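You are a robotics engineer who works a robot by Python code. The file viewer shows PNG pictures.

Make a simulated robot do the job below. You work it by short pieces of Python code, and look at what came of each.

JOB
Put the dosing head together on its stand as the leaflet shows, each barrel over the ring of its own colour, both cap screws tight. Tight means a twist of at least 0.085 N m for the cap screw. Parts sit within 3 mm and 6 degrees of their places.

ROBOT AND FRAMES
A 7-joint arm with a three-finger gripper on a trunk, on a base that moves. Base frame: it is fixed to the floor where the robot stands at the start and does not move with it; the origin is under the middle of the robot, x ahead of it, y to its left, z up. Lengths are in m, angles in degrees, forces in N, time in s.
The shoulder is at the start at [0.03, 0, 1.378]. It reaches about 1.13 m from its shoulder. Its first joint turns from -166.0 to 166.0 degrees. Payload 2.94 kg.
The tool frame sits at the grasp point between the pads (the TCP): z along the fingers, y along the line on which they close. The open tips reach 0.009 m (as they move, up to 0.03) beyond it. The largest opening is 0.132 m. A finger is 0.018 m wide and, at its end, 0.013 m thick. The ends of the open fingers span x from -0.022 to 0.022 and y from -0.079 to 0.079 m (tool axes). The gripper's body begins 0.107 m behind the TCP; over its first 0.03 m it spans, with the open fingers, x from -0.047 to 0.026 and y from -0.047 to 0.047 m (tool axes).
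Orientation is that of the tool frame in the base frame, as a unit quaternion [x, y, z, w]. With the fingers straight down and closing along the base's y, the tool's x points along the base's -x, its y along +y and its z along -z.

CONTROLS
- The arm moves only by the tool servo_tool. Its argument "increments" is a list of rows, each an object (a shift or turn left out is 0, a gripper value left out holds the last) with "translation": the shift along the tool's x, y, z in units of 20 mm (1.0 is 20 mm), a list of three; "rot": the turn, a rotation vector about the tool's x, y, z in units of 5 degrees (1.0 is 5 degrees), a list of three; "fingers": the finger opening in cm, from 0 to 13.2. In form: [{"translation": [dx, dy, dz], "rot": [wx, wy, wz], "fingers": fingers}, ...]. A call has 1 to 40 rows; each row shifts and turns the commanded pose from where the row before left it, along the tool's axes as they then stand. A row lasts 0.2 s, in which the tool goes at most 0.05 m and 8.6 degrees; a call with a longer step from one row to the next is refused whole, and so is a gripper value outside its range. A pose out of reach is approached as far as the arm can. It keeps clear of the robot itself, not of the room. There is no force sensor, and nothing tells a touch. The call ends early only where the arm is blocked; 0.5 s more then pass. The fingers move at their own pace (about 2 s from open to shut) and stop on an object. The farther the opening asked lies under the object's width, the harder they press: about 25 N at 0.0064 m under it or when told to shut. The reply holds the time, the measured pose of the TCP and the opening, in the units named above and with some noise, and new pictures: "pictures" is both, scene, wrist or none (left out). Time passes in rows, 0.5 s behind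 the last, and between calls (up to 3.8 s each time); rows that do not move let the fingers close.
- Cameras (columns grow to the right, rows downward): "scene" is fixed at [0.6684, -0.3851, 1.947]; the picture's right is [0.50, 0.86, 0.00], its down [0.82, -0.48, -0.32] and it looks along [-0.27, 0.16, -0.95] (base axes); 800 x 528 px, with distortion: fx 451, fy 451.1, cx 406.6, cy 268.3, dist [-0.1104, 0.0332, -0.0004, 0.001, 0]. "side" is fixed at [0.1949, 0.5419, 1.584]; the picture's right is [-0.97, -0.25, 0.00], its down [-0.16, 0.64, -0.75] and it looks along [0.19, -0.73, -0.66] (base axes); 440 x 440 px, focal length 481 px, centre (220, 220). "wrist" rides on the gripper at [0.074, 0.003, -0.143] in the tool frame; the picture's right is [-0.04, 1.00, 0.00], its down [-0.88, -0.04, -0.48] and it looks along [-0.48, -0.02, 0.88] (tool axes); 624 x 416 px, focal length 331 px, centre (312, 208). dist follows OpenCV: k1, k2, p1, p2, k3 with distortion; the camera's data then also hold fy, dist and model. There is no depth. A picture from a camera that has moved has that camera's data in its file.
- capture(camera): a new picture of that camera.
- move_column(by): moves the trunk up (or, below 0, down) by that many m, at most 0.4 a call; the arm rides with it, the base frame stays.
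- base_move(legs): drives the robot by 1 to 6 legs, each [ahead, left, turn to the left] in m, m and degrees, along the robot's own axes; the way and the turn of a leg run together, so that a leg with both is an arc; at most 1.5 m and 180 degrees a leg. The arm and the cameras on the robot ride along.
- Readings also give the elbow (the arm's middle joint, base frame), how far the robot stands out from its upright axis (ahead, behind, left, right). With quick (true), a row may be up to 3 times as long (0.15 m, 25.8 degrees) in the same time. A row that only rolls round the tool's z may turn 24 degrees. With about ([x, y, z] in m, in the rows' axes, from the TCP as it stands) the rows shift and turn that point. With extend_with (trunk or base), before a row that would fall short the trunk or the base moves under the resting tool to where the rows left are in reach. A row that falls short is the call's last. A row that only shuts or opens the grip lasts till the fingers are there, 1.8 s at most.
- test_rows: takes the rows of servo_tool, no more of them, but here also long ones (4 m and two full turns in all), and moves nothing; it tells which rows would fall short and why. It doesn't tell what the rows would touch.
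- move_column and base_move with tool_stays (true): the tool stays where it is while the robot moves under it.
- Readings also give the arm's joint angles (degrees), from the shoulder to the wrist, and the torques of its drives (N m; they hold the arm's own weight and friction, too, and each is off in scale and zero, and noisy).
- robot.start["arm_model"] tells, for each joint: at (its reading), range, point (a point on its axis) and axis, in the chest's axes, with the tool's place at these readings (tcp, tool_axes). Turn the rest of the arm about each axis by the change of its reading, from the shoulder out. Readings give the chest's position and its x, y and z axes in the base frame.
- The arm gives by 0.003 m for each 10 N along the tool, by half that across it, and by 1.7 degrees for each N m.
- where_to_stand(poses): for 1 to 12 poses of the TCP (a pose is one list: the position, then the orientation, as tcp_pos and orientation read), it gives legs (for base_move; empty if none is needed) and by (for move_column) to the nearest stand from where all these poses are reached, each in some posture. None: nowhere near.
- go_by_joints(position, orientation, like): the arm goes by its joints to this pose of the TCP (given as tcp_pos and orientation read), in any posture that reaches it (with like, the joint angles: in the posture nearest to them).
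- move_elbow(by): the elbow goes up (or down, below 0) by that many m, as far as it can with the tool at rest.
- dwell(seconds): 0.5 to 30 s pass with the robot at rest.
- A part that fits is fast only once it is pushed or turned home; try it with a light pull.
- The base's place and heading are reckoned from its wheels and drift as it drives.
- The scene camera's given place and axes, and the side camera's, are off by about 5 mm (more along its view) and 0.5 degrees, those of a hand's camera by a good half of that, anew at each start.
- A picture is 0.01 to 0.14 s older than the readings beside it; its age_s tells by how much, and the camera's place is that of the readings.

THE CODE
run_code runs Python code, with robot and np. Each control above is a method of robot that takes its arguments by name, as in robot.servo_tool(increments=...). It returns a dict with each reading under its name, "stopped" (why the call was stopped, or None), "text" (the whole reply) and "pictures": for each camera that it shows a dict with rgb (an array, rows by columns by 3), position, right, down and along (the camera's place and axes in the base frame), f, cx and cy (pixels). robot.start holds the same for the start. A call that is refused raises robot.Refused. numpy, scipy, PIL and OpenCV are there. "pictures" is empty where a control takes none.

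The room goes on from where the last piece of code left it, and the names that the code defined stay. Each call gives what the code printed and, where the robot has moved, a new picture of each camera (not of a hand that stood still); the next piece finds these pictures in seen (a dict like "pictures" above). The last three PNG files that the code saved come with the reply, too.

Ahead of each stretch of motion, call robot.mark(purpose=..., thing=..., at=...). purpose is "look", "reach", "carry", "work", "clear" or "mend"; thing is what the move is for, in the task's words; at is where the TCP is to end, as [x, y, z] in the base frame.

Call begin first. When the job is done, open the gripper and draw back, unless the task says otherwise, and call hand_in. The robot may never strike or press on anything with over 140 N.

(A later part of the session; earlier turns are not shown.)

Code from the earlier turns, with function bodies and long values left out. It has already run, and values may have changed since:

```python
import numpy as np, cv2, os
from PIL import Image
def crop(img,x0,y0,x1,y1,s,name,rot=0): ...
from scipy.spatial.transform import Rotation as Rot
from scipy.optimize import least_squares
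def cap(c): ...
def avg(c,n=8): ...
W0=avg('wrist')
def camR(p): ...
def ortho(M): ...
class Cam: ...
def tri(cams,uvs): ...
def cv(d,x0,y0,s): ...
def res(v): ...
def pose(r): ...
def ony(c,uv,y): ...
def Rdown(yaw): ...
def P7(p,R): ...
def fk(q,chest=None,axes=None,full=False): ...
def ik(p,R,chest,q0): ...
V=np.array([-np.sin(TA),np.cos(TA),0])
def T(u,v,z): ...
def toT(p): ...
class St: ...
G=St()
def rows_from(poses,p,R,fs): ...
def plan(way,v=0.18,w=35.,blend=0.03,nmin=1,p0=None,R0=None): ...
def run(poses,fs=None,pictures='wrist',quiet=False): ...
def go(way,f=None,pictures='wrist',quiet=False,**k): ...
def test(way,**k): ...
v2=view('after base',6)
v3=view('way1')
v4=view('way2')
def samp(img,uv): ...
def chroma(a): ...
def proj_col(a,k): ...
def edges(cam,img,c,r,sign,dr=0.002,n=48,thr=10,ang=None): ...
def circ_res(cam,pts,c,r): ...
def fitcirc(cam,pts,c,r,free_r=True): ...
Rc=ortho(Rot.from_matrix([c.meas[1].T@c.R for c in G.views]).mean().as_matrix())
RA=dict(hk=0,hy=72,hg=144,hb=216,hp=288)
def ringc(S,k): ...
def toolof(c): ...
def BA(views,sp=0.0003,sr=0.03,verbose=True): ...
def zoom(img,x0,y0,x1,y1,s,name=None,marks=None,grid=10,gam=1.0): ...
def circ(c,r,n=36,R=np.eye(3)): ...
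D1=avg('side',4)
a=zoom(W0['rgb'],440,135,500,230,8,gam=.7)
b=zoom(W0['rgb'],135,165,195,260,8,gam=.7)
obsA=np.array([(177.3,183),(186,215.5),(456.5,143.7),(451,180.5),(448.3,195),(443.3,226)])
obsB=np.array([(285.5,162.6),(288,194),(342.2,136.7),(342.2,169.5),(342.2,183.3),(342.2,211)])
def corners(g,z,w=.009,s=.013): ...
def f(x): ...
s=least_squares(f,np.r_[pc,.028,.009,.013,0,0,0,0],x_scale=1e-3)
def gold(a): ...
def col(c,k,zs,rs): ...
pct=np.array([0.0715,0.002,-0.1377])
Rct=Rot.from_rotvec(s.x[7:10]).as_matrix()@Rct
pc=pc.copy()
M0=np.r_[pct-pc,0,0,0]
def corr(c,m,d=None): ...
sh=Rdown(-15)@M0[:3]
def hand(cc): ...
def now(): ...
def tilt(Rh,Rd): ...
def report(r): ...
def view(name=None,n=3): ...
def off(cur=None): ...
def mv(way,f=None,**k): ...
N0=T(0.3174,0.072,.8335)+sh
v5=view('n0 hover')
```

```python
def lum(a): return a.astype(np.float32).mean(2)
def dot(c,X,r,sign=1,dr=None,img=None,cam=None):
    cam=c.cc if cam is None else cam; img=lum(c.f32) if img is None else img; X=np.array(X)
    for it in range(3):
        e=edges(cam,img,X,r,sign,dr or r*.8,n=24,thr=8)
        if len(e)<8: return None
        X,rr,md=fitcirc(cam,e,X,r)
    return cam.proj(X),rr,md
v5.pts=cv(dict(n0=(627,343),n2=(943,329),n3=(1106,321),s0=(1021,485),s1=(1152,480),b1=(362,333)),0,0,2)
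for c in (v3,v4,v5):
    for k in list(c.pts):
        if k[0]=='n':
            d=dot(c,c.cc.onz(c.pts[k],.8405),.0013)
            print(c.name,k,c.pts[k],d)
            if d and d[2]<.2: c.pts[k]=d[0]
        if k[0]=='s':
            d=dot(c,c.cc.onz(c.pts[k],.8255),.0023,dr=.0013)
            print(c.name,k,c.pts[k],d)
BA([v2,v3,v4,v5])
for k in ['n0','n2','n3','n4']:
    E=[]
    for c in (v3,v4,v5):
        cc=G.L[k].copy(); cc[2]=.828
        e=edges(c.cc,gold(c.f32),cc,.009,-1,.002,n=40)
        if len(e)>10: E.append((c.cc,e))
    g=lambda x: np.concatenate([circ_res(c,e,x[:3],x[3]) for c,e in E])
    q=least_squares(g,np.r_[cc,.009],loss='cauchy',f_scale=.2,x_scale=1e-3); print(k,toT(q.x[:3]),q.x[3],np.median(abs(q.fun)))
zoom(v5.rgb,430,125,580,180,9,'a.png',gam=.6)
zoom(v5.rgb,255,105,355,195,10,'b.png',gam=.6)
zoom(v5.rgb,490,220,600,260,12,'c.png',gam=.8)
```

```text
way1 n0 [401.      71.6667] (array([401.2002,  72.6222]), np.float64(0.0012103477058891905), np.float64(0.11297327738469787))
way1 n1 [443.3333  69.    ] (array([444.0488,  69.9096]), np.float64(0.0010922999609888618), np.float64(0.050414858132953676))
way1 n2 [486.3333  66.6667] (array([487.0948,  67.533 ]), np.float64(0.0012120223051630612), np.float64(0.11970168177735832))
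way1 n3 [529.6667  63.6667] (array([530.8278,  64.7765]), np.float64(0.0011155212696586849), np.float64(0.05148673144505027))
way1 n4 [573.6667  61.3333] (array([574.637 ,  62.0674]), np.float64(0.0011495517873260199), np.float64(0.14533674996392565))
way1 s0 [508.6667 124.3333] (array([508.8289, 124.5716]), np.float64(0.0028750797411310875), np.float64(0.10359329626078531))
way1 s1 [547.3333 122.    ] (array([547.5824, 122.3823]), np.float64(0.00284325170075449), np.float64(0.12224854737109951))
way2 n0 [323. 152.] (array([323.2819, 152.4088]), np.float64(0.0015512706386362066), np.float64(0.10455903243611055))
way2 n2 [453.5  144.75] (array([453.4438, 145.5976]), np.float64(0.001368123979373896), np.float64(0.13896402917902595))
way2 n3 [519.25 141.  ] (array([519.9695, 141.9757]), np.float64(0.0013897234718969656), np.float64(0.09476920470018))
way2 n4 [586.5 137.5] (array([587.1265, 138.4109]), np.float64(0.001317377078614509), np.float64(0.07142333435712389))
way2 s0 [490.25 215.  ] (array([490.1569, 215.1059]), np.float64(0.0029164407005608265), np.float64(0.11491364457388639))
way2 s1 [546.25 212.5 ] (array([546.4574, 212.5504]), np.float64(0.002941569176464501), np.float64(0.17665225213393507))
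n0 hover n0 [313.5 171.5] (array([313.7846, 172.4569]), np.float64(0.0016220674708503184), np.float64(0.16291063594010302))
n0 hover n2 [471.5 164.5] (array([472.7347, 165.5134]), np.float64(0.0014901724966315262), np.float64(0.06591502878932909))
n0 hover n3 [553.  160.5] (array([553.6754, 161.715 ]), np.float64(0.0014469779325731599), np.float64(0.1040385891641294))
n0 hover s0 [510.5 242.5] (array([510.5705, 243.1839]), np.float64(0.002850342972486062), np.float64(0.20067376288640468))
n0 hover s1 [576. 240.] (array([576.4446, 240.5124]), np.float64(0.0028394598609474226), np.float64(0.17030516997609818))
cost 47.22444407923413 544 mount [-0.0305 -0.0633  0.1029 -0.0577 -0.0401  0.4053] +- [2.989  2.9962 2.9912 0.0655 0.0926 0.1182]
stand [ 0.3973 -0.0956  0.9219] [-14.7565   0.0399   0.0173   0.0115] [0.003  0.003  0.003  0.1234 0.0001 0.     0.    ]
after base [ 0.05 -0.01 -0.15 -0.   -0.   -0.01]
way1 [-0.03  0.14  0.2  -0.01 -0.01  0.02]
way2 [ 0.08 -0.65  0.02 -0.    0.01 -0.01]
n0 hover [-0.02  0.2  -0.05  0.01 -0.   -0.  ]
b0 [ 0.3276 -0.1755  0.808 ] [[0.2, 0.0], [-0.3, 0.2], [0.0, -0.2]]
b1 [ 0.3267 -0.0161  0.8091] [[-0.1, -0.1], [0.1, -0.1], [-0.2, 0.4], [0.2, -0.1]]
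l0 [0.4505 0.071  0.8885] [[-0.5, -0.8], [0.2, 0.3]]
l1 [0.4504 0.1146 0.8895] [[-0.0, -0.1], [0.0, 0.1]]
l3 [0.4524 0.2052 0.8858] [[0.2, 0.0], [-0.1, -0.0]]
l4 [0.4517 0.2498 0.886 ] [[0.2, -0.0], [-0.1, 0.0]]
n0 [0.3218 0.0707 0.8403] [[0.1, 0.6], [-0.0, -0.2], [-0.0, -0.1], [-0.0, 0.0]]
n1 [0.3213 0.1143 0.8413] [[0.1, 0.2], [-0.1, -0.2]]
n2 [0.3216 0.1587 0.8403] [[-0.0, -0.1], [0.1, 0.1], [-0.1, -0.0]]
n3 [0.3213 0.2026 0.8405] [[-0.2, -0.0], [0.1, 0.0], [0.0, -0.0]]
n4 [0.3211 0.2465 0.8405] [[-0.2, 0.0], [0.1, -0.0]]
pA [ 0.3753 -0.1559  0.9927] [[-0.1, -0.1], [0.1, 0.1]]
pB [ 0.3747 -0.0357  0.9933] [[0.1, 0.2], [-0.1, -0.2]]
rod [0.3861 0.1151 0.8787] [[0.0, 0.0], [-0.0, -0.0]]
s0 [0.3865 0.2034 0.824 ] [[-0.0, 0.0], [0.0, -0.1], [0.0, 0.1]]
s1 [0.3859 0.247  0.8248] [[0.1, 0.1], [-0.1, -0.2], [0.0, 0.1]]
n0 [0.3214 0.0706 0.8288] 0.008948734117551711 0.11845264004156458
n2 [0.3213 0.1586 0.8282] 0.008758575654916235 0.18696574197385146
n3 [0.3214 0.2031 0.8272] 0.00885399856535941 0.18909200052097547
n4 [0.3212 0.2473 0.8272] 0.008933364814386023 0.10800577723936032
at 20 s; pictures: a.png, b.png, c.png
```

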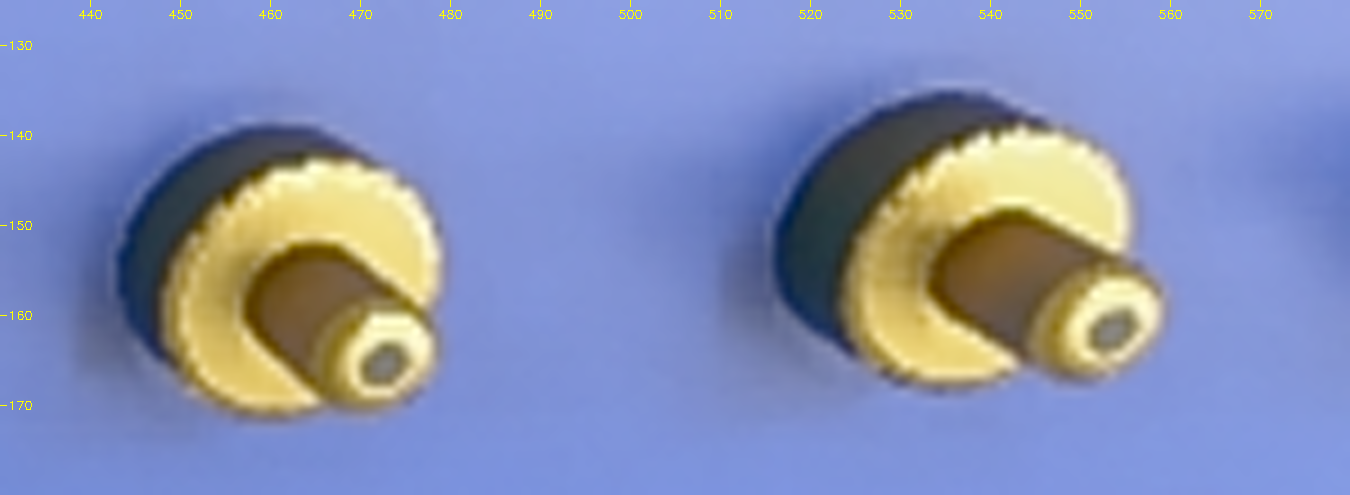

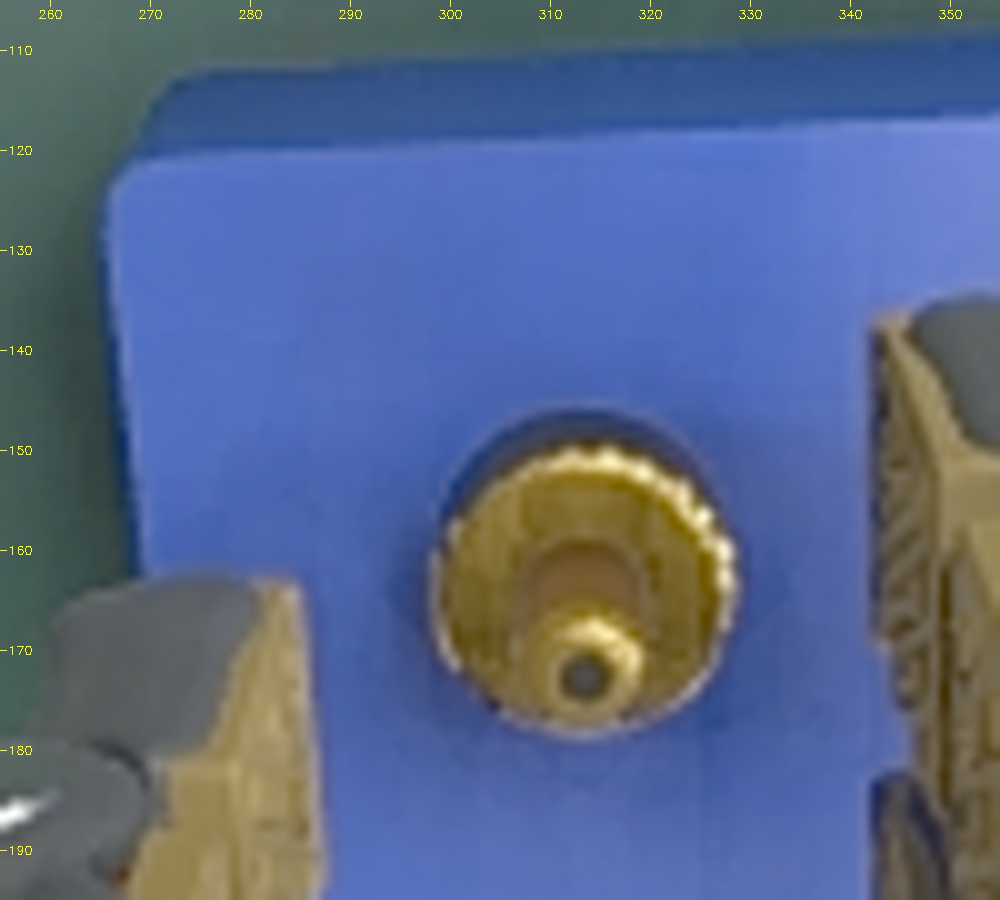

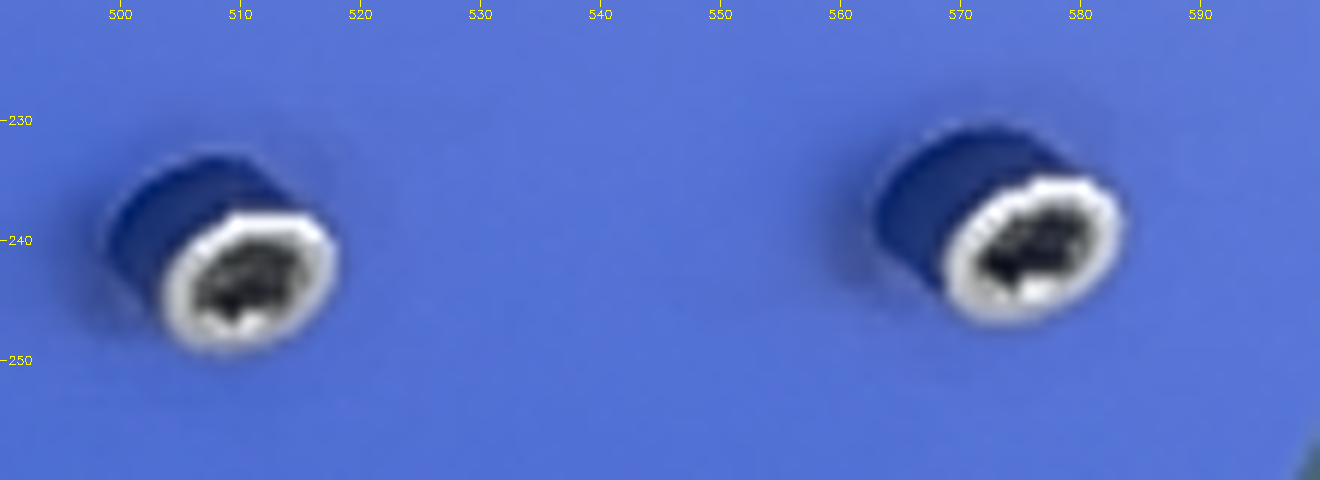

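```python
def hold(n=1,f=None,**k): return run([(G.p.copy(),G.R.copy())]*n,f,**k)
def inhand(c,X): p,R=hand(c.cc); return R.T@(np.array(X)-p)
off(hand(v5.cc))
NZ={i:np.r_[G.L['n%d'%i][:2],.8404] for i in range(5)}
r=mv([(np.r_[NZ[0][:2],.8525]-V*.0004,Rdown(-15))],v=.05); v6=view('n0 at')
d=dot(v6,NZ[0],.0014); print(d, v6.cc.proj(NZ[0]), inhand(v6,v6.cc.onz(d[0],.8404)))
r=hold(1,0.0); v7=view('n0 grip')
d=dot(v7,NZ[0],.0014); print(d, v7.cc.proj(NZ[0]), inhand(v7,v7.cc.onz(d[0],.8404)))
Image.fromarray(np.hstack([zoom(c.rgb,270,125,365,235,7,gam=.7) for c in (v6,v7)])).save('a.png')
```

```text
t=21.3 stop=None hand=[0.3226 0.0696 0.8539] hand-cmd=[ 0.7 -1.4  0.8] rot=[-0.03  0.21 -0.11] tiltz=[-0.09  0.32] read-hand=[-1.5 -0.4  0.2] gap=0.0306 q=[-21.3, 3.6, 53.8, 110.5, 1.9, 11.8, 34.5] tau=[-0.33, -17.23, -16.04, -4.23, 0.14, -0.09, -0.04]
(array([316.8543, 189.5776]), np.float64(0.0016772931742115736), np.float64(0.2516477754658676)) [316.4926 188.5194] [0.0001 0.0012 0.0135]
t=22.2 stop=None hand=[0.3225 0.0693 0.8536] hand-cmd=[ 0.6 -1.8  0.5] rot=[-0.09  0.28 -0.11] tiltz=[-0.16  0.26] read-hand=[-1.8  1.4  0.5] gap=0.0169 q=[-21.5, 3.7, 53.7, 110.5, 1.7, 11.8, 34.8] tau=[0.27, -16.43, -16.18, -5.11, 0.14, 0.06, -0.08]
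(array([315.5343, 189.975 ]), np.float64(0.0017367069832758724), np.float64(0.2827697076563406)) [317.2412 189.0074] [0.0001 0.0005 0.0132]
at 22 s; pictures: scene, wrist, side, a.png
```

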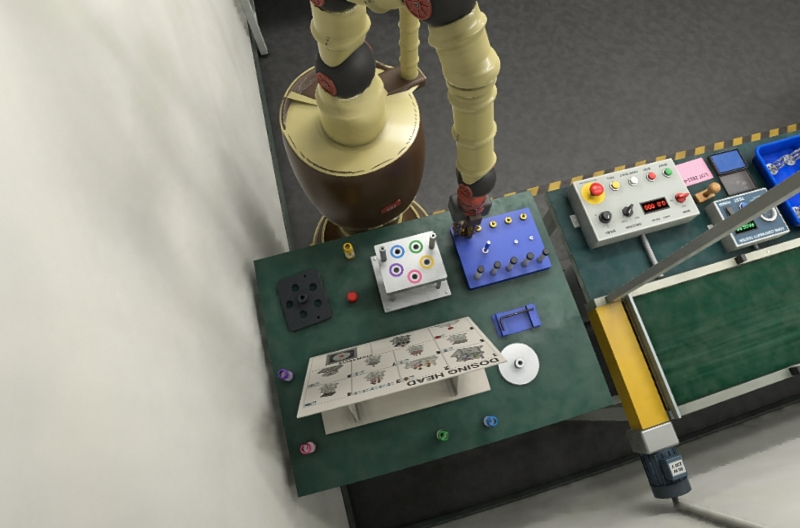

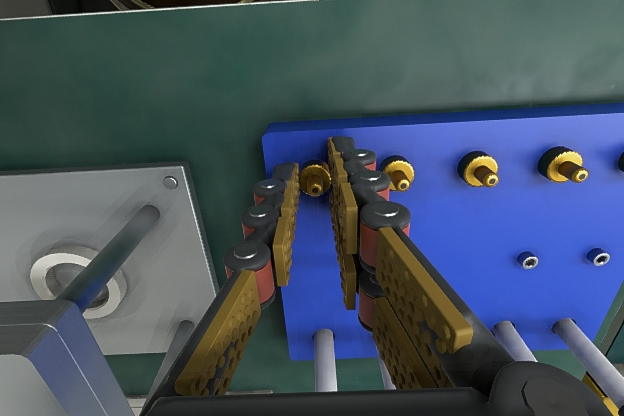

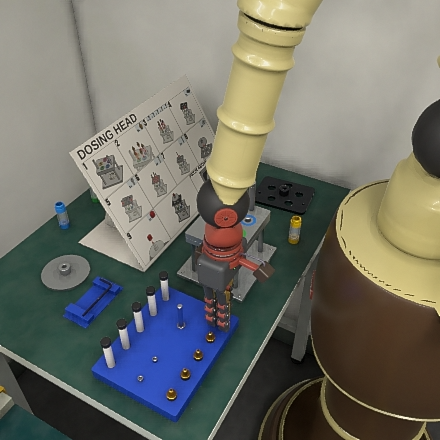

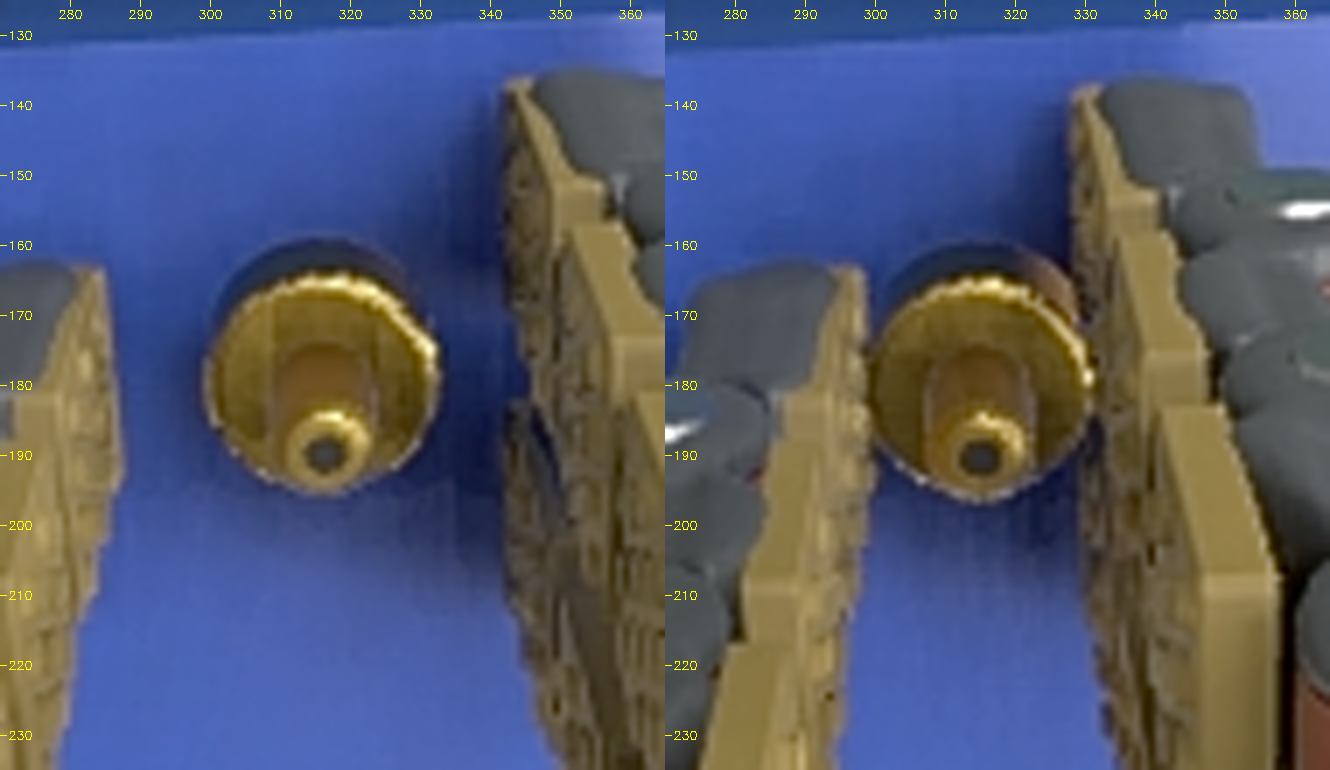

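```python
def track(a,b,boxes):
    out=[]
    for (x,y,h) in boxes:
        x=int(x);y=int(y)
        t=lum(a.f32)[y-h:y+h,x-h:x+h].copy(); W=np.eye(2,3,dtype=np.float32); W[:,2]=[x-h,y-h]
        try:
            _,W=cv2.findTransformECC(t,lum(b.f32),W,cv2.MOTION_TRANSLATION,(3,50,1e-5),None,3); out.append(W[:,2]-[x-h,y-h])
        except Exception as e: out.append([np.nan]*2)
    return np.array(out)
print(track(v6,v7,[(480,170,22),(562,165,25),(527,260,14),(598,257,14),(170,182,12)]),[v7.cc.proj(G.L[k])-v6.cc.proj(G.L[k]) for k in ['n2','n3','s0','s1','b1']])
H=ringc(G.S,'hk')
robot.mark(purpose='carry',thing='nozzle to the pink ring',at=[float(x) for x in H+[0,0,.033]])
ps=plan([(G.p+[0,0,.03],None)],v=.05)
run(ps,quiet=True); v8=view('n0 out'); D2=avg('side',3)
d=dot(v8,hand(v8.cc)[0]+hand(v8.cc)[1]@[0,.0005,.0132],.0014); print(d)
Image.fromarray(np.hstack([zoom(v8.rgb,270,125,365,235,7,gam=.7),zoom(D2['rgb'],185,270,255,347,10,gam=.7)])).save('a.png')
```

```text
[[-0.909   0.811 ]
 [-0.8337  0.8652]
 [-0.7336  0.799 ]
 [-0.606   0.844 ]
 [-0.7155  0.52  ]] [array([1.0586, 0.5601]), array([1.289 , 0.5929]), array([1.0281, 0.7052]), array([1.2275, 0.7497]), array([0.6142, 0.4021])]
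(array([315.5831, 189.82  ]), np.float64(0.0018010673353300332), np.float64(0.33613574793141165))
at 24 s; pictures: scene, wrist, side, a.png
```

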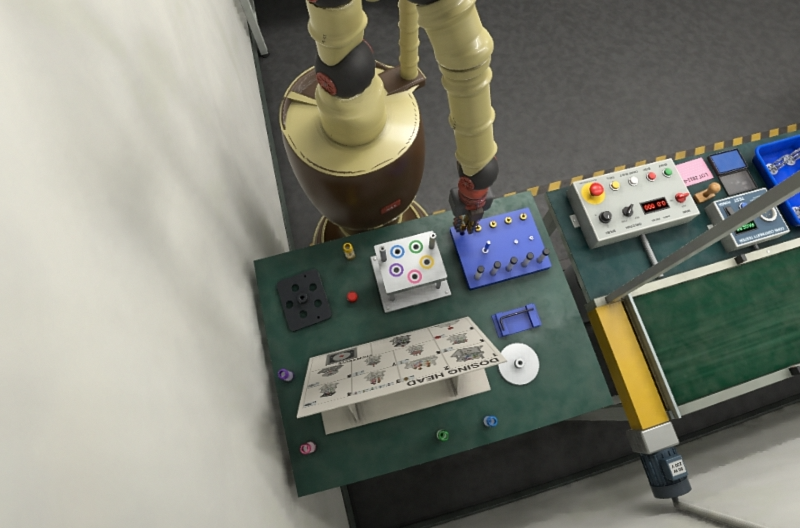

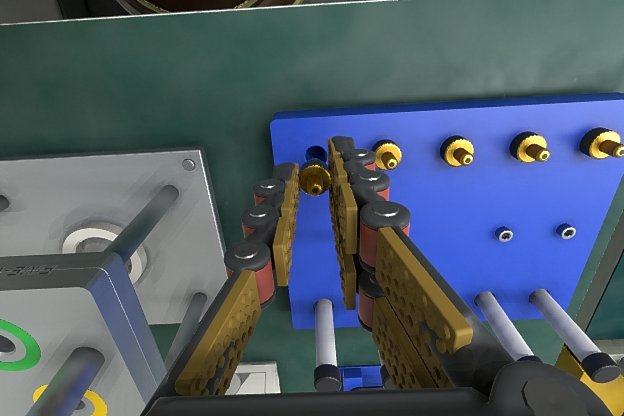

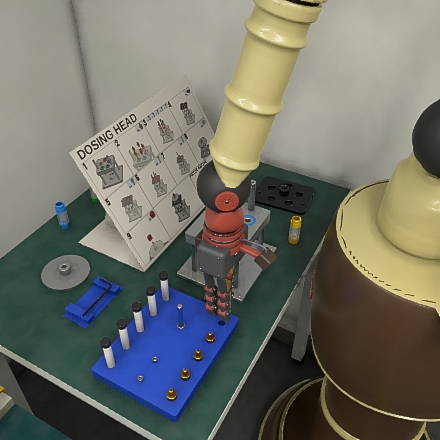

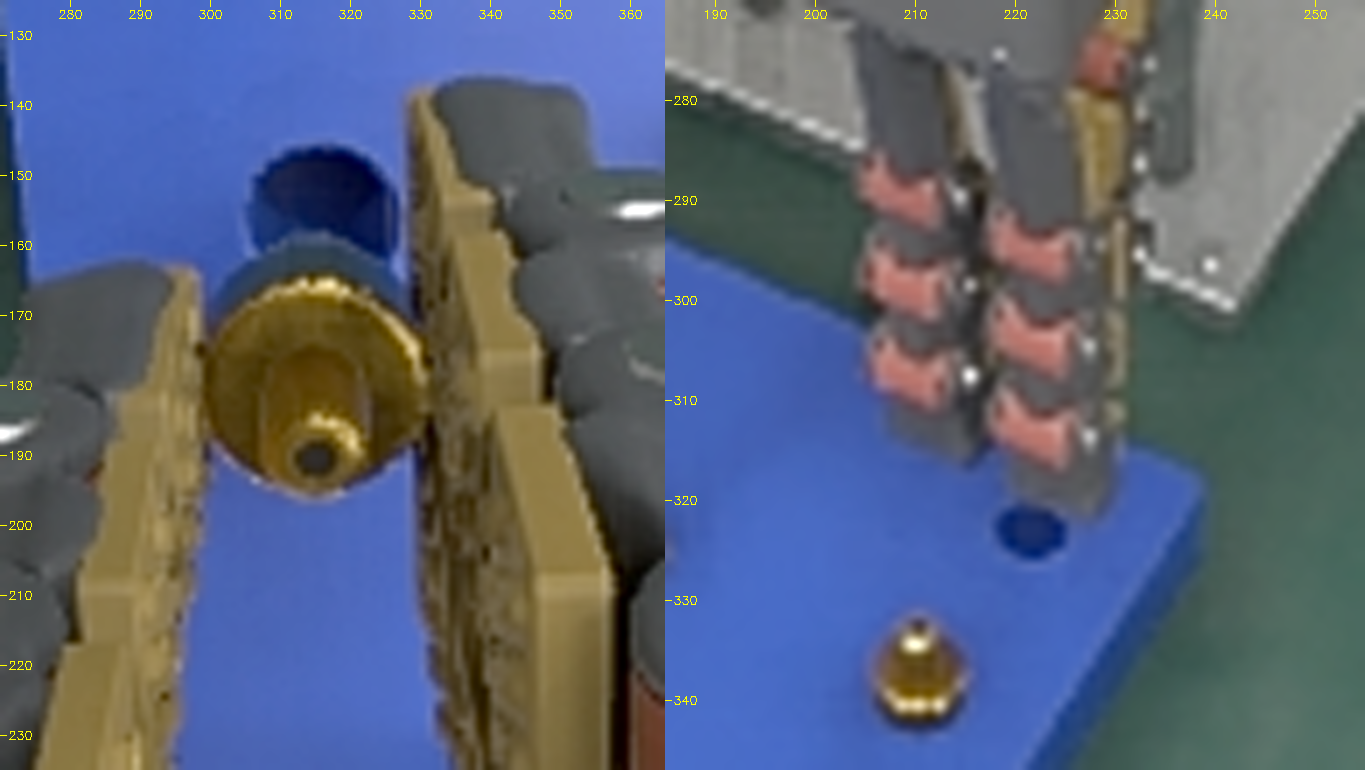

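```python
def localize(c,use_rings=True,pts=None,sp=.0006,sr=.06,verbose=True):
    """refine a view's pose against the map"""
    cc=corr(c,G.m)
    for it in range(2):
        c.rings={}
        if use_rings:
            for k in RA:
                img=proj_col(c.f32,k); X=ringc(G.S,k); dr=.0025 if it==0 else .0012
                es=[]
                for rr,sg in ((G.S[5],-1),(G.S[6],1)):
                    e=edges(cc,img,X,rr,sg,dr,thr=25)
                    if len(e):
                        # keep only edges that have the ring's colour on the ring side and grey on the other
                        Y=cc.onz(e,X[2]); dd=(Y-X); dd/=np.linalg.norm(dd,axis=1,keepdims=True)
                        a=cc.proj(Y+sg*dd*.0017); b=cc.proj(Y-sg*dd*.0017)
                        ca=np.stack([samp(c.f32[...,j],a) for j in range(3)],-1); cb=np.stack([samp(c.f32[...,j],b) for j in range(3)],-1)
                        da=ca-ca.mean(1,keepdims=True); ref=np.array(REFC[k]); ref=ref-ref.mean(); cosv=da@ref/np.linalg.norm(ref)/(np.linalg.norm(da,axis=1)+1e-6)
                        ok=(cosv>.93)&((cb.max(1)-cb.min(1))<28)&(cb.mean(1)>70)
                        e=e[ok]
                    es.append(e)
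                if len(es[0])+len(es[1])>=10: c.rings[k]=tuple(es)
        def f(d):
            q=corr(c,G.m,d); r=[d[:3]/sp,d[3:]/np.radians(sr)]
            for k,(eo,ei) in c.rings.items():
                for e,rr in((eo,G.S[5]),(ei,G.S[6])):
                    if len(e)>3: r.append(circ_res(q,e,ringc(G.S,k),rr)/.3)
            for k,uv in c.pts.items():
                if k in G.L: r.append((q.proj(G.L[k])-uv)/.2)
            return np.concatenate(r)
        s=least_squares(f,np.zeros(6),x_scale=1e-3,loss='soft_l1'); cc=corr(c,G.m,s.x)
    c.d=s.x;c.cc=cc; p,R=hand(cc)
    if verbose: print('loc',c.name,{k:len(a)+len(b) for k,(a,b) in c.rings.items()},list(c.pts),'d',np.round(toT(s.x[:3])*1e3,2),np.round(np.degrees(s.x[3:]),2),'med',round(np.median(abs(s.fun[6:]))*.3,3) if len(s.fun)>6 else None,'hand',toT(p),'tilt',np.round(np.degrees(toT(R[:,2])[:2]),2),'hand-cmd',np.round(toT(p-c.cmd[0])*1e3,2))
    return p,R
REFC={k:np.array([samp(v2.f32[...,j],v2.cc.proj(circ(ringc(G.S,k),.0145))).mean() for j in range(3)]) for k in RA}; print(REFC)
G.op=np.zeros(3); G.oR=Rot.from_rotvec(np.radians(T(.1,-.3,.1))).as_matrix()
p=G.p.copy()
r=mv([(np.r_[p[:2],1.065],Rdown(-15)),(np.r_[H[:2],1.065],None),(np.r_[H[:2],.992],None)],v=.2,blend=.04); v9=view('pink hover'); localize(v9)
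D2=avg('side',3);S2=avg('scene',3)
zoom(v9.rgb,160,0,480,260,4,'a.png',marks=[e for k in v9.rings for e in v9.rings[k]])
Image.fromarray(np.hstack([zoom(S2['rgb'],380,220,450,297,10,gam=.7),zoom(D2['rgb'],175,160,245,237,10,gam=.7)])).save('b.png')
```

```text
{'hk': array([223.7088, 110.6931, 159.518 ], dtype=float32), 'hy': array([218.9741, 188.872 ,  58.3743], dtype=float32), 'hg': array([ 75.1134, 166.8307,  88.322 ], dtype=float32), 'hb': array([ 62.8149, 136.4839, 213.8477], dtype=float32), 'hp': array([121.3688,  75.7057, 175.6626], dtype=float32)}
t=27.3 stop=None hand=[ 0.438  -0.0931  0.9946] hand-cmd=[0.8 2.4 2.6] rot=[-0.1   0.27 -0.27] tiltz=[ 0.03 -0.  ] read-hand=[-0.5 -0.2 -0.7] gap=0.0169 q=[8.1, -4.6, 40.2, 112.1, 0.1, 32.1, 6.8] tau=[-0.25, -16.24, -17.65, -9.09, 0.11, 0.12, -0.01]
loc pink hover {'hk': 51, 'hy': 96, 'hg': 73, 'hb': 84, 'hp': 96} [] d [-0.18 -0.69 -1.03] [-0.01  0.02  0.09] med 0.076 hand [ 0.4378 -0.0937  0.9935] tilt [ 0.01 -0.01] hand-cmd [0.53 1.79 1.51]
at 27 s; pictures: scene, wrist, side, a.png, b.png
```

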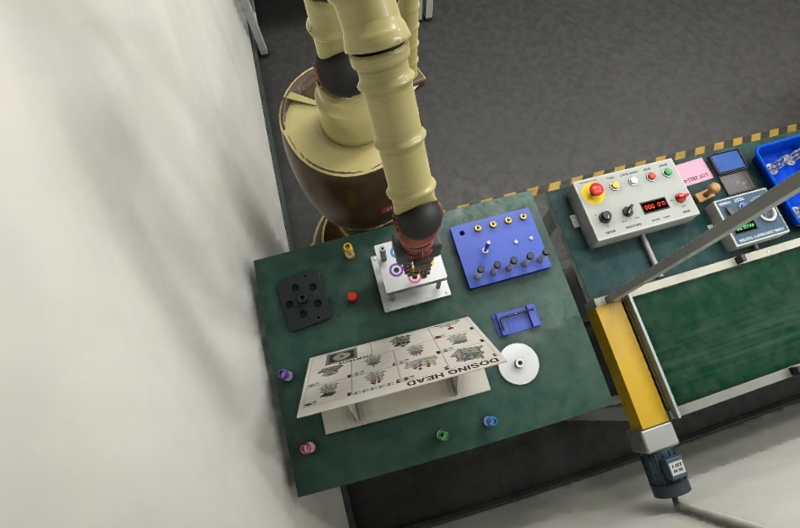

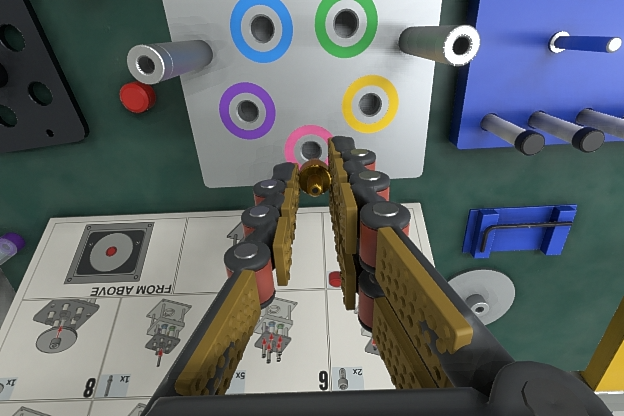

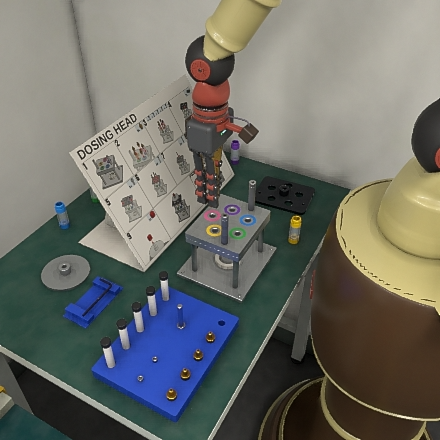

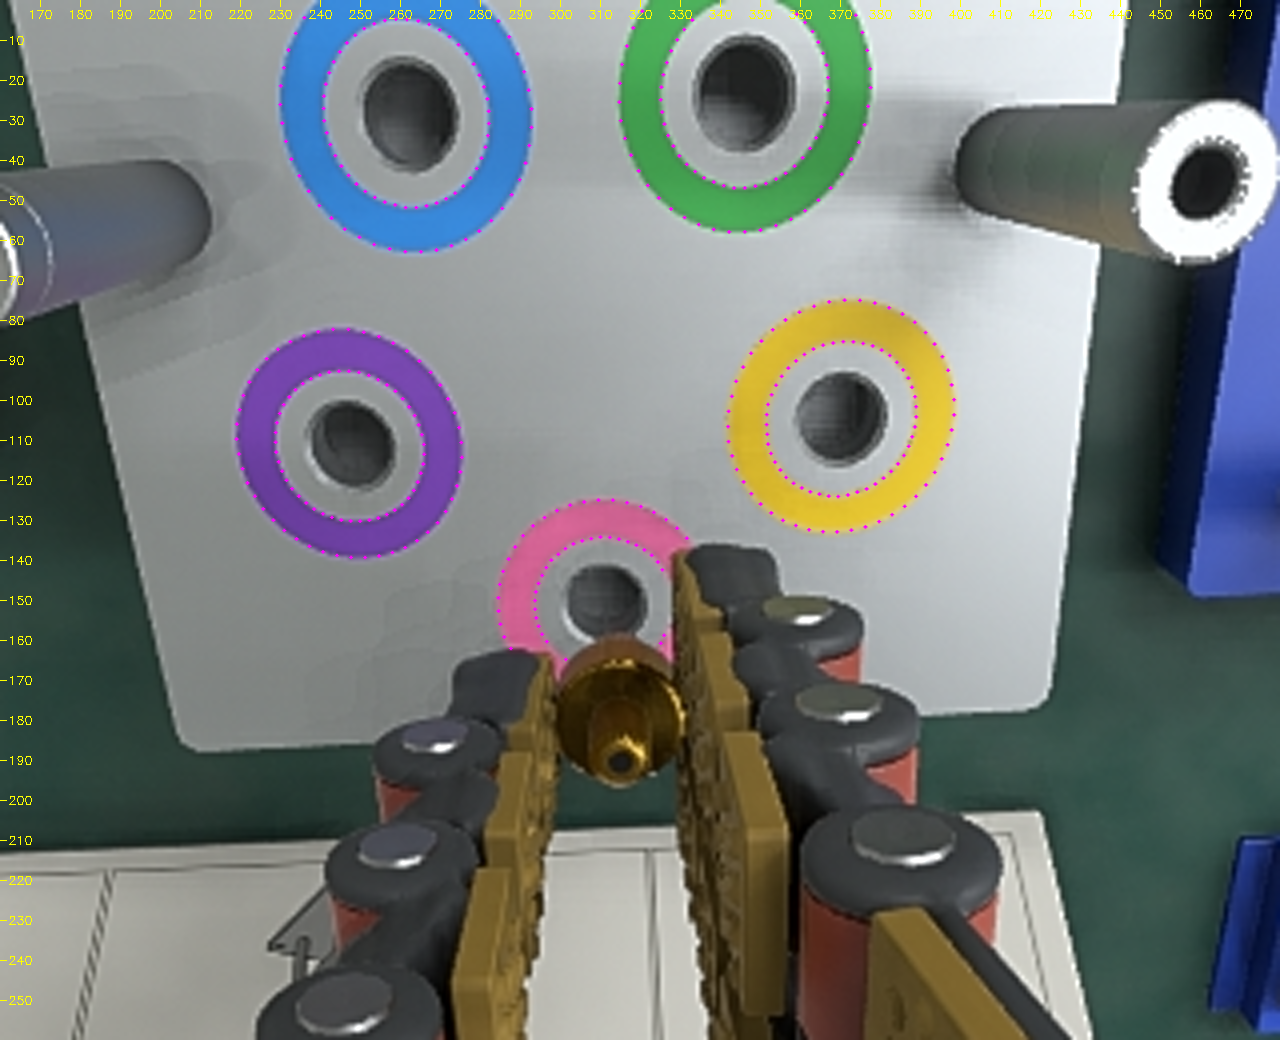

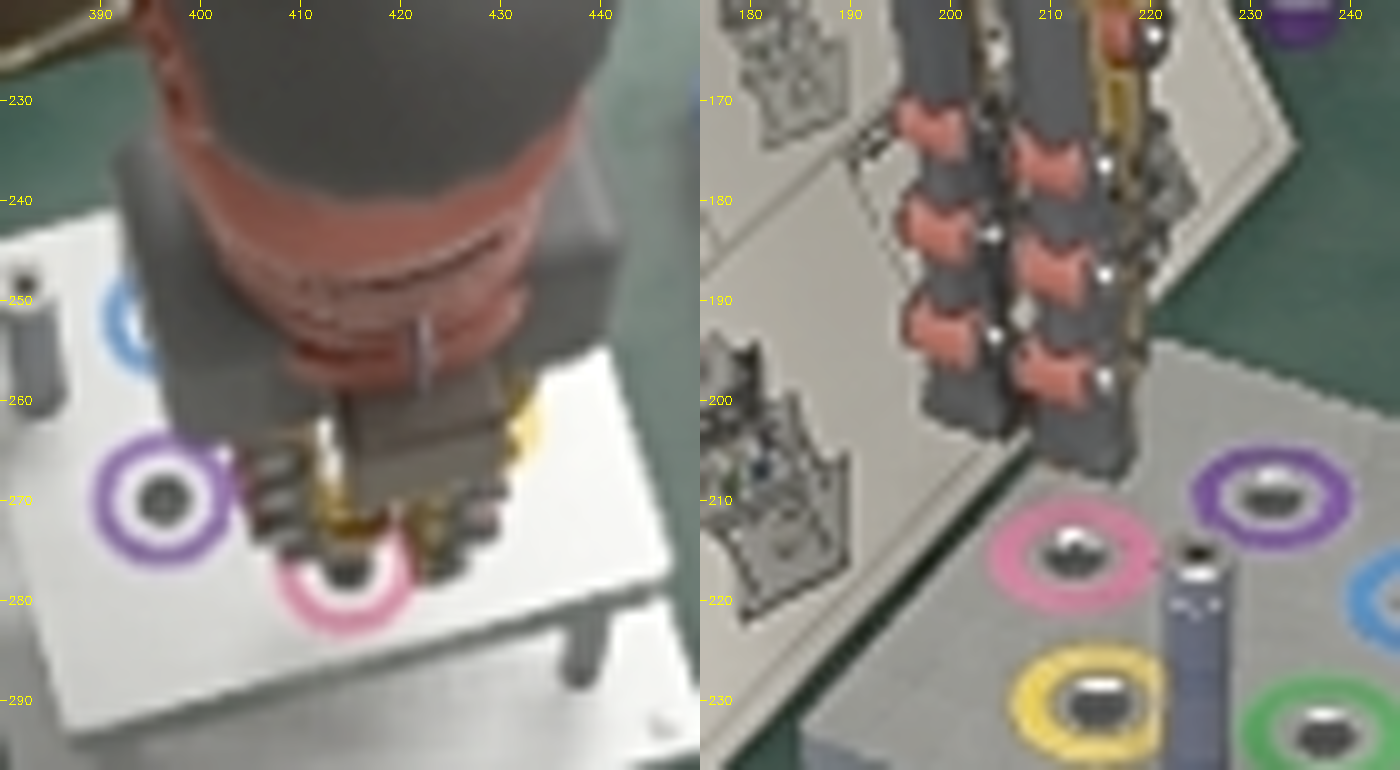

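```python
def addpts(c,keys,r=None,tol=3):
    for k in keys:
        rr,dr={'n':(.0014,.0012),'p':(.0031,.0015),'s':(.0029,.0013)}[k[0]]
        uv=c.cc.proj(G.L[k])
        if not(8<uv[0]<616 and 8<uv[1]<390): continue
        try: d=dot(c,G.L[k],rr,dr=dr)
        except Exception: d=None
        if d and d[2]<.25 and np.linalg.norm(d[0]-uv)<tol and abs(d[1]-rr)<.0006: c.pts[k]=d[0]
for c in (v2,v3,v9): addpts(c,['pA','pB'],tol=4); print(c.name,{k:c.pts.get(k) for k in['pA','pB']})
for c in (v6,v7,v8): addpts(c,['n1','n2','n3','n4','s0','s1']); print(c.name,list(c.pts))
for c in (v3,v4,v5): addpts(c,['s0','s1'])
addpts(v6,['n0'])
for c in (v2,v3,v4): localize(c)
MAPV=[v2,v3,v4,v5,v6,v7,v8,v9]
BA(MAPV,sp=.0005,sr=.06)
def heldcirc(c,img,z,r,sign,c0=(0,0),dr=.0015,ang=None,free_r=False,thr=8):
    """fit a circle in the hand frame; hand frame flipped so that z is up"""
    F=np.diag([1.,-1,-1]); ch=Cam(c.p,F@pct,F@Rct); X=np.array([c0[0],-c0[1],-z])
    for it in range(3):
        e=edges(ch,img,X,r,sign,dr,n=36,thr=thr,ang=ang); X,rr,md=fitcirc(ch,e,X,r,free_r)
    return F@X,rr,md,e
for c in (v7,v8,v9):
    d=dot(c,hand(c.cc)[0]+hand(c.cc)[1]@[0,.0005,.0132],.0014); print(c.name,d,hand(c.cc)[0][2]-.8404, heldcirc(c,lum(c.f32),.0132,.0015,1,(0,.0005),dr=.001,free_r=True)[:3])
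```

```text
after base {'pA': array([339.8513, 102.1087]), 'pB': array([515.3801,  92.0166])}
way1 {'pA': array([130.9334, 192.1387]), 'pB': array([295.8742, 183.9632])}
pink hover {'pA': None, 'pB': array([461.7203,  45.5693])}
n0 at ['n2', 'n3', 's1']
n0 grip ['n1', 'n2', 'n3', 's1']
n0 out ['n1', 'n2', 'n3', 's0', 's1']
loc after base {'hk': 96, 'hy': 96, 'hg': 96, 'hb': 96, 'hp': 96} ['hb', 'hg', 'hy', 'hk', 'hp', 'pA', 'pB', 'rod', 'l0', 'l1', 'n0', 'n1', 'b0', 'b1', 'b2'] d [-0.05 -0.09 -0.29] [ 0.01 -0.02 -0.02] med 0.044 hand [ 0.4016 -0.1751  1.0924] tilt [-0.21 -0.02] hand-cmd [1.57 4.91 2.36]
loc way1 {'hy': 11, 'hg': 96, 'hb': 96, 'hp': 96} ['hb', 'hg', 'hp', 'pA', 'pB', 'rod', 'l1', 'l2', 'l3', 'l4', 'n0', 'n1', 'n2', 'n3', 'n4', 's0', 's1', 'b0', 'b1', 'b3'] d [-0.17  0.23  0.14] [-0.03 -0.02  0.04] med 0.033 hand [ 0.35   -0.0214  1.0717] tilt [-0.36 -0.24] hand-cmd [ 0.04 -1.4   1.7 ]
loc way2 {'hk': 40, 'hy': 51, 'hg': 96, 'hb': 14, 'hp': 41} ['n0', 'n2', 'n3', 'n4', 's0', 's1', 'hg', 'l0', 'l3', 'l4', 'b0', 'b1'] d [ 0.25 -0.65  0.14] [ 0.02  0.06 -0.02] med 0.097 hand [0.3194 0.0648 0.9196] tilt [-0.49 -0.33] hand-cmd [-1.07 -0.91 -0.35]
cost 55.89485159245634 876 mount [ 0.0551 -0.0654  0.0583 -0.0564  0.033   0.3748] +- [2.9952 2.9963 2.9926 0.0533 0.0591 0.144 ]
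stand [ 0.3971 -0.0956  0.9222] [-14.7504   0.0399   0.0173   0.0115] [0.003  0.003  0.003  0.1402 0.0001 0.     0.    ]
after base [ 0.27  0.15 -0.23 -0.01 -0.03 -0.04]
way1 [ 0.2   0.19  0.24 -0.02 -0.03  0.02]
way2 [ 0.3  -0.67  0.31 -0.    0.01 -0.05]
n0 hover [ 0.17  0.15 -0.04  0.02 -0.   -0.02]
n0 at [-0.28 -0.19 -0.16 -0.01  0.02  0.01]
n0 grip [-0.49  0.56  0.03  0.01  0.01  0.02]
n0 out [-0.15  0.19  0.46  0.02  0.   -0.01]
pink hover [ 0.02 -0.62 -1.   -0.02  0.02  0.06]
b0 [ 0.3274 -0.1755  0.8083] [[0.2, -0.0], [-0.3, 0.2], [0.1, -0.1]]
b1 [ 0.3265 -0.016   0.8092] [[-0.1, -0.1], [0.1, -0.1], [-0.1, 0.4], [0.1, -0.1]]
l0 [0.4502 0.071  0.8887] [[-0.5, -0.8], [0.2, 0.3]]
l1 [0.4502 0.1146 0.8896] [[-0.0, -0.1], [0.0, 0.1]]
l3 [0.4518 0.2048 0.8862] [[0.1, 0.0], [-0.1, -0.0]]
l4 [0.4511 0.2492 0.8865] [[0.1, -0.0], [-0.1, 0.0]]
n0 [0.3217 0.0707 0.8405] [[0.1, 0.7], [0.0, -0.1], [-0.0, -0.1], [-0.0, 0.0], [-0.0, -0.0]]
n1 [0.3212 0.1143 0.8414] [[0.1, 0.2], [0.0, -0.2], [0.0, 0.0], [-0.1, -0.0]]
n2 [0.3214 0.1585 0.8406] [[0.0, -0.0], [0.0, -0.0], [-0.0, -0.0], [-0.1, 0.0], [0.0, -0.0], [0.1, 0.0]]
n3 [0.3211 0.2024 0.8407] [[-0.2, 0.1], [-0.1, -0.0], [-0.0, 0.1], [0.0, 0.0], [0.0, -0.1], [0.2, -0.1]]
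n4 [0.3206 0.2457 0.8417] [[-0.1, 0.0], [0.1, -0.0]]
pA [ 0.3754 -0.1555  0.9931] [[-0.0, -0.1], [0.0, 0.1]]
pB [ 0.3746 -0.0357  0.9936] [[0.0, -0.1], [-0.1, -0.1], [0.0, 0.1]]
rod [0.3859 0.115  0.8788] [[0.0, 0.0], [-0.0, -0.0]]
s0 [0.3862 0.2031 0.8249] [[-0.1, -0.0], [0.1, -0.0], [0.1, -0.0], [-0.1, 0.1]]
s1 [0.3859 0.2471 0.8251] [[0.0, 0.0], [-0.0, 0.0], [-0.0, 0.1], [0.0, -0.1], [0.0, 0.0], [-0.0, 0.0]]
n0 grip (array([315.5268, 189.9744]), np.float64(0.0017383600261722367), np.float64(0.25679792682541186)) 0.013166348775536907 (array([0.0001, 0.0005, 0.0132]), np.float64(0.0017647522634600405), np.float64(0.2958725724780644))
n0 out (array([315.583 , 189.8198]), np.float64(0.001800658306111628), np.float64(0.33534834862547236)) 0.04351881522166745 (array([0.0001, 0.0006, 0.0132]), np.float64(0.0017816388711991325), np.float64(0.33073174749930145))
pink hover (array([315.7851, 190.1336]), np.float64(0.0017670073640198907), np.float64(0.2690585908522799)) 0.15308945688270104 (array([-0.    ,  0.0007,  0.0132]), np.float64(0.001763697422735275), np.float64(0.2675438543037673))
at 27 s; pictures: none, as the robot has not moved
```

```python
def aim(X,q,R):  # hand position that puts the hand-frame point q at X
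    return np.array(X)-R@np.array(q)
def err(c,X,q):
    p,R=hand(c.cc); e=toT(p+R@np.array(q)-X)*1e3; print('part-target mm',np.round(e,2)); return e
qN=np.array([0,.0004,.0325]); H=ringc(G.S,'hk'); Rg=Rdown(-15)
off(hand(v9.cc))
r=mv([(aim(H+[0,0,.018],qN,Rg),Rg)],v=.05,quiet=True); c=view('pink low'); localize(c); err(c,H,qN)
zoom(c.rgb,270,125,365,235,7,'a.png',gam=.7)
```

```text
loc pink low {'hk': 27, 'hy': 96, 'hg': 71, 'hb': 84, 'hp': 96} [] d [-1.01 -0.34 -0.08] [ 0.04  0.02 -0.07] med 0.06 hand [ 0.4365 -0.0984  0.9717] tilt [-0.12 -0.  ] hand-cmd [-0.06 -0.75  0.54]
part-target mm [-0.61 -2.6  17.05]
at 28 s; pictures: scene, wrist, side, a.png
```

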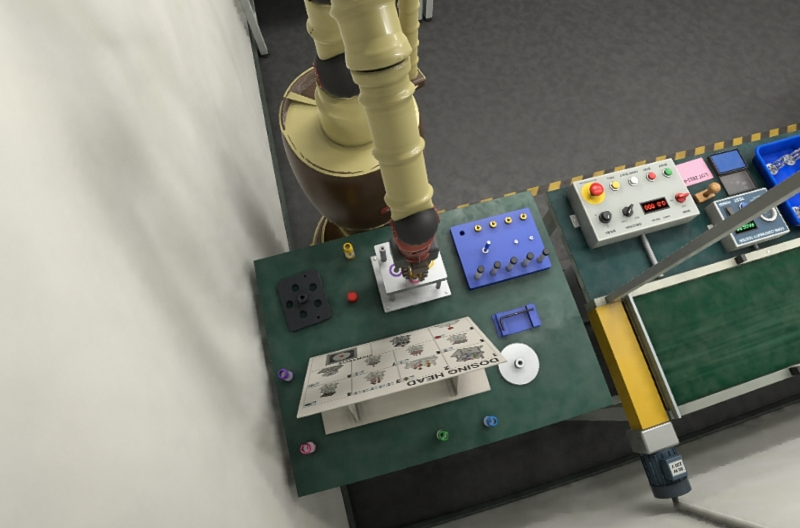

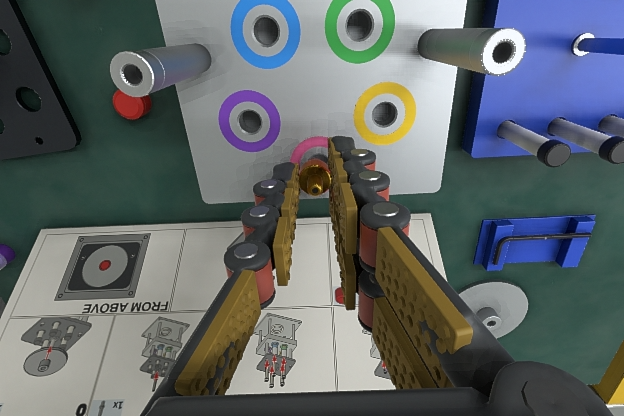

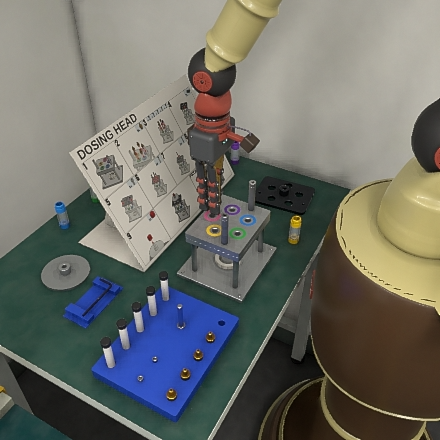

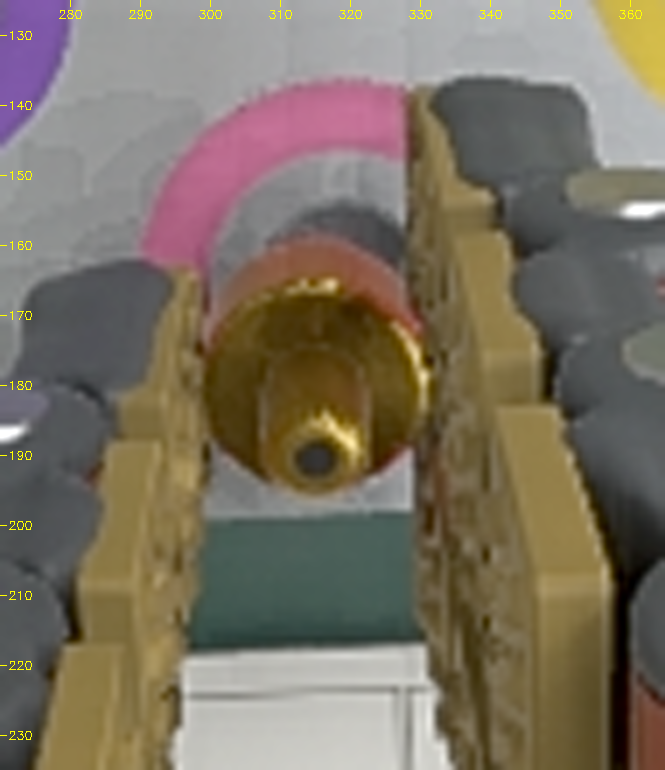

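```python
off(hand(c.cc))
r=mv([(aim(H+[0,0,.0155],qN,Rg),Rg)],v=.02,quiet=True); c=view('pink low2'); localize(c); err(c,H,qN)
for l in G.log:
    r=l['r']; p,R=fk(r['joint angles'],r['chest position'],r['chest axes'])
    print(r['time'],toT(l['p']),'fk-cmd',np.round(toT(p-l['p'])*1e3,1),'read-cmd',np.round(toT(pose(r)[0]-l['p'])*1e3,1),r['joint angles'],r['joint torques'],r['chest position'])
```

```text
loc pink low2 {'hk': 31, 'hy': 96, 'hg': 71, 'hb': 79, 'hp': 96} [] d [0.18 0.66 0.56] [ 0.05  0.01 -0.05] med 0.066 hand [ 0.4366 -0.0944  0.9703] tilt [ 0.34 -0.22] hand-cmd [-0.44  0.62  0.65]
part-target mm [-0.19  1.24 15.6 ]
3.0 [ 0.4  -0.18  1.09] fk-cmd [-1.2  4.7  4.6] read-cmd [0.7 3.  3.6] [41.6, 6.1, 39.3, 111.6, -0.1, 22.9, -26.6] [0.37, -17.78, -17.21, -6.93, 0.21, 0.16, -0.11] [0.0036, -0.0007, 1.3761]
16.8 [ 0.35 -0.02  1.07] fk-cmd [-2.   0.5  3.2] read-cmd [ 0.6 -1.5  2.8] [-6.1, -18.9, 35.8, 121.7, -0.1, 41.8, 21.2] [0.37, -9.53, -15.17, -10.68, 0.03, 0.03, 0.08] [-0.0302, -0.1455, 1.2094]
18.9 [0.3204 0.0657 0.92  ] fk-cmd [-6.2  0.4  1.6] read-cmd [-1.4  0.7 -0.6] [-21.3, -4.1, 48.5, 115.7, 0.0, 20.3, 36.4] [0.23, -14.9, -16.22, -6.1, 0.17, -0.05, -0.05] [-0.0317, -0.1446, 1.21]
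20.1 [0.3225 0.0717 0.8754] fk-cmd [-4.5  0.4  0.6] read-cmd [-0.5  0.7  0.2] [-21.8, 1.2, 52.2, 112.1, -0.4, 14.1, 36.9] [0.1, -16.11, -16.28, -5.32, -0.01, -0.13, 0.0] [-0.0315, -0.1445, 1.2099]
21.3 [0.3218 0.071  0.8531] fk-cmd [-4.1 -0.3  2.3] read-cmd [-0.7 -1.9  1. ] [-21.3, 3.6, 53.8, 110.5, 1.9, 11.8, 34.5] [-0.33, -17.23, -16.04, -4.23, 0.14, -0.09, -0.04] [-0.0314, -0.1445, 1.2099]
22.2 [0.3218 0.071  0.8531] fk-cmd [-4.5  0.8  2.2] read-cmd [-1.2 -0.4  1. ] [-21.5, 3.7, 53.7, 110.5, 1.7, 11.8, 34.8] [0.27, -16.43, -16.18, -5.11, 0.14, 0.06, -0.08] [-0.0314, -0.1444, 1.2099]
23.5 [0.3218 0.071  0.8831] fk-cmd [-4.6 -0.6  3.2] read-cmd [-1.5 -0.7  1.5] [-21.3, 0.0, 51.3, 113.1, 1.4, 15.3, 35.0] [0.44, -15.71, -16.02, -5.75, 0.08, 0.08, -0.01] [-0.0317, -0.1445, 1.2099]
27.3 [ 0.4372 -0.0955  0.992 ] fk-cmd [-2.3  3.9  3.3] read-cmd [0.3 2.2 1.9] [8.1, -4.6, 40.2, 112.1, 0.1, 32.1, 6.8] [-0.25, -16.24, -17.65, -9.09, 0.11, 0.12, -0.01] [-0.0304, -0.1458, 1.2093]
28.4 [ 0.4365 -0.0976  0.9712] fk-cmd [-3.4  0.8  1.8] read-cmd [-1.2 -0.3  1. ] [8.8, -2.9, 41.8, 111.8, 0.1, 29.2, 6.1] [0.32, -16.58, -17.38, -8.51, -0.02, -0.08, -0.07] [-0.0303, -0.1459, 1.2093]
29.3 [ 0.4371 -0.095   0.9696] fk-cmd [-3.5  2.6  2.3] read-cmd [-1.2  1.1  1.2] [8.0, -3.0, 42.0, 111.9, -0.5, 28.5, 6.8] [0.56, -16.83, -17.22, -8.02, 0.15, -0.05, -0.1] [-0.0303, -0.1457, 1.2093]
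at 29 s; pictures: scene, wrist, side
```

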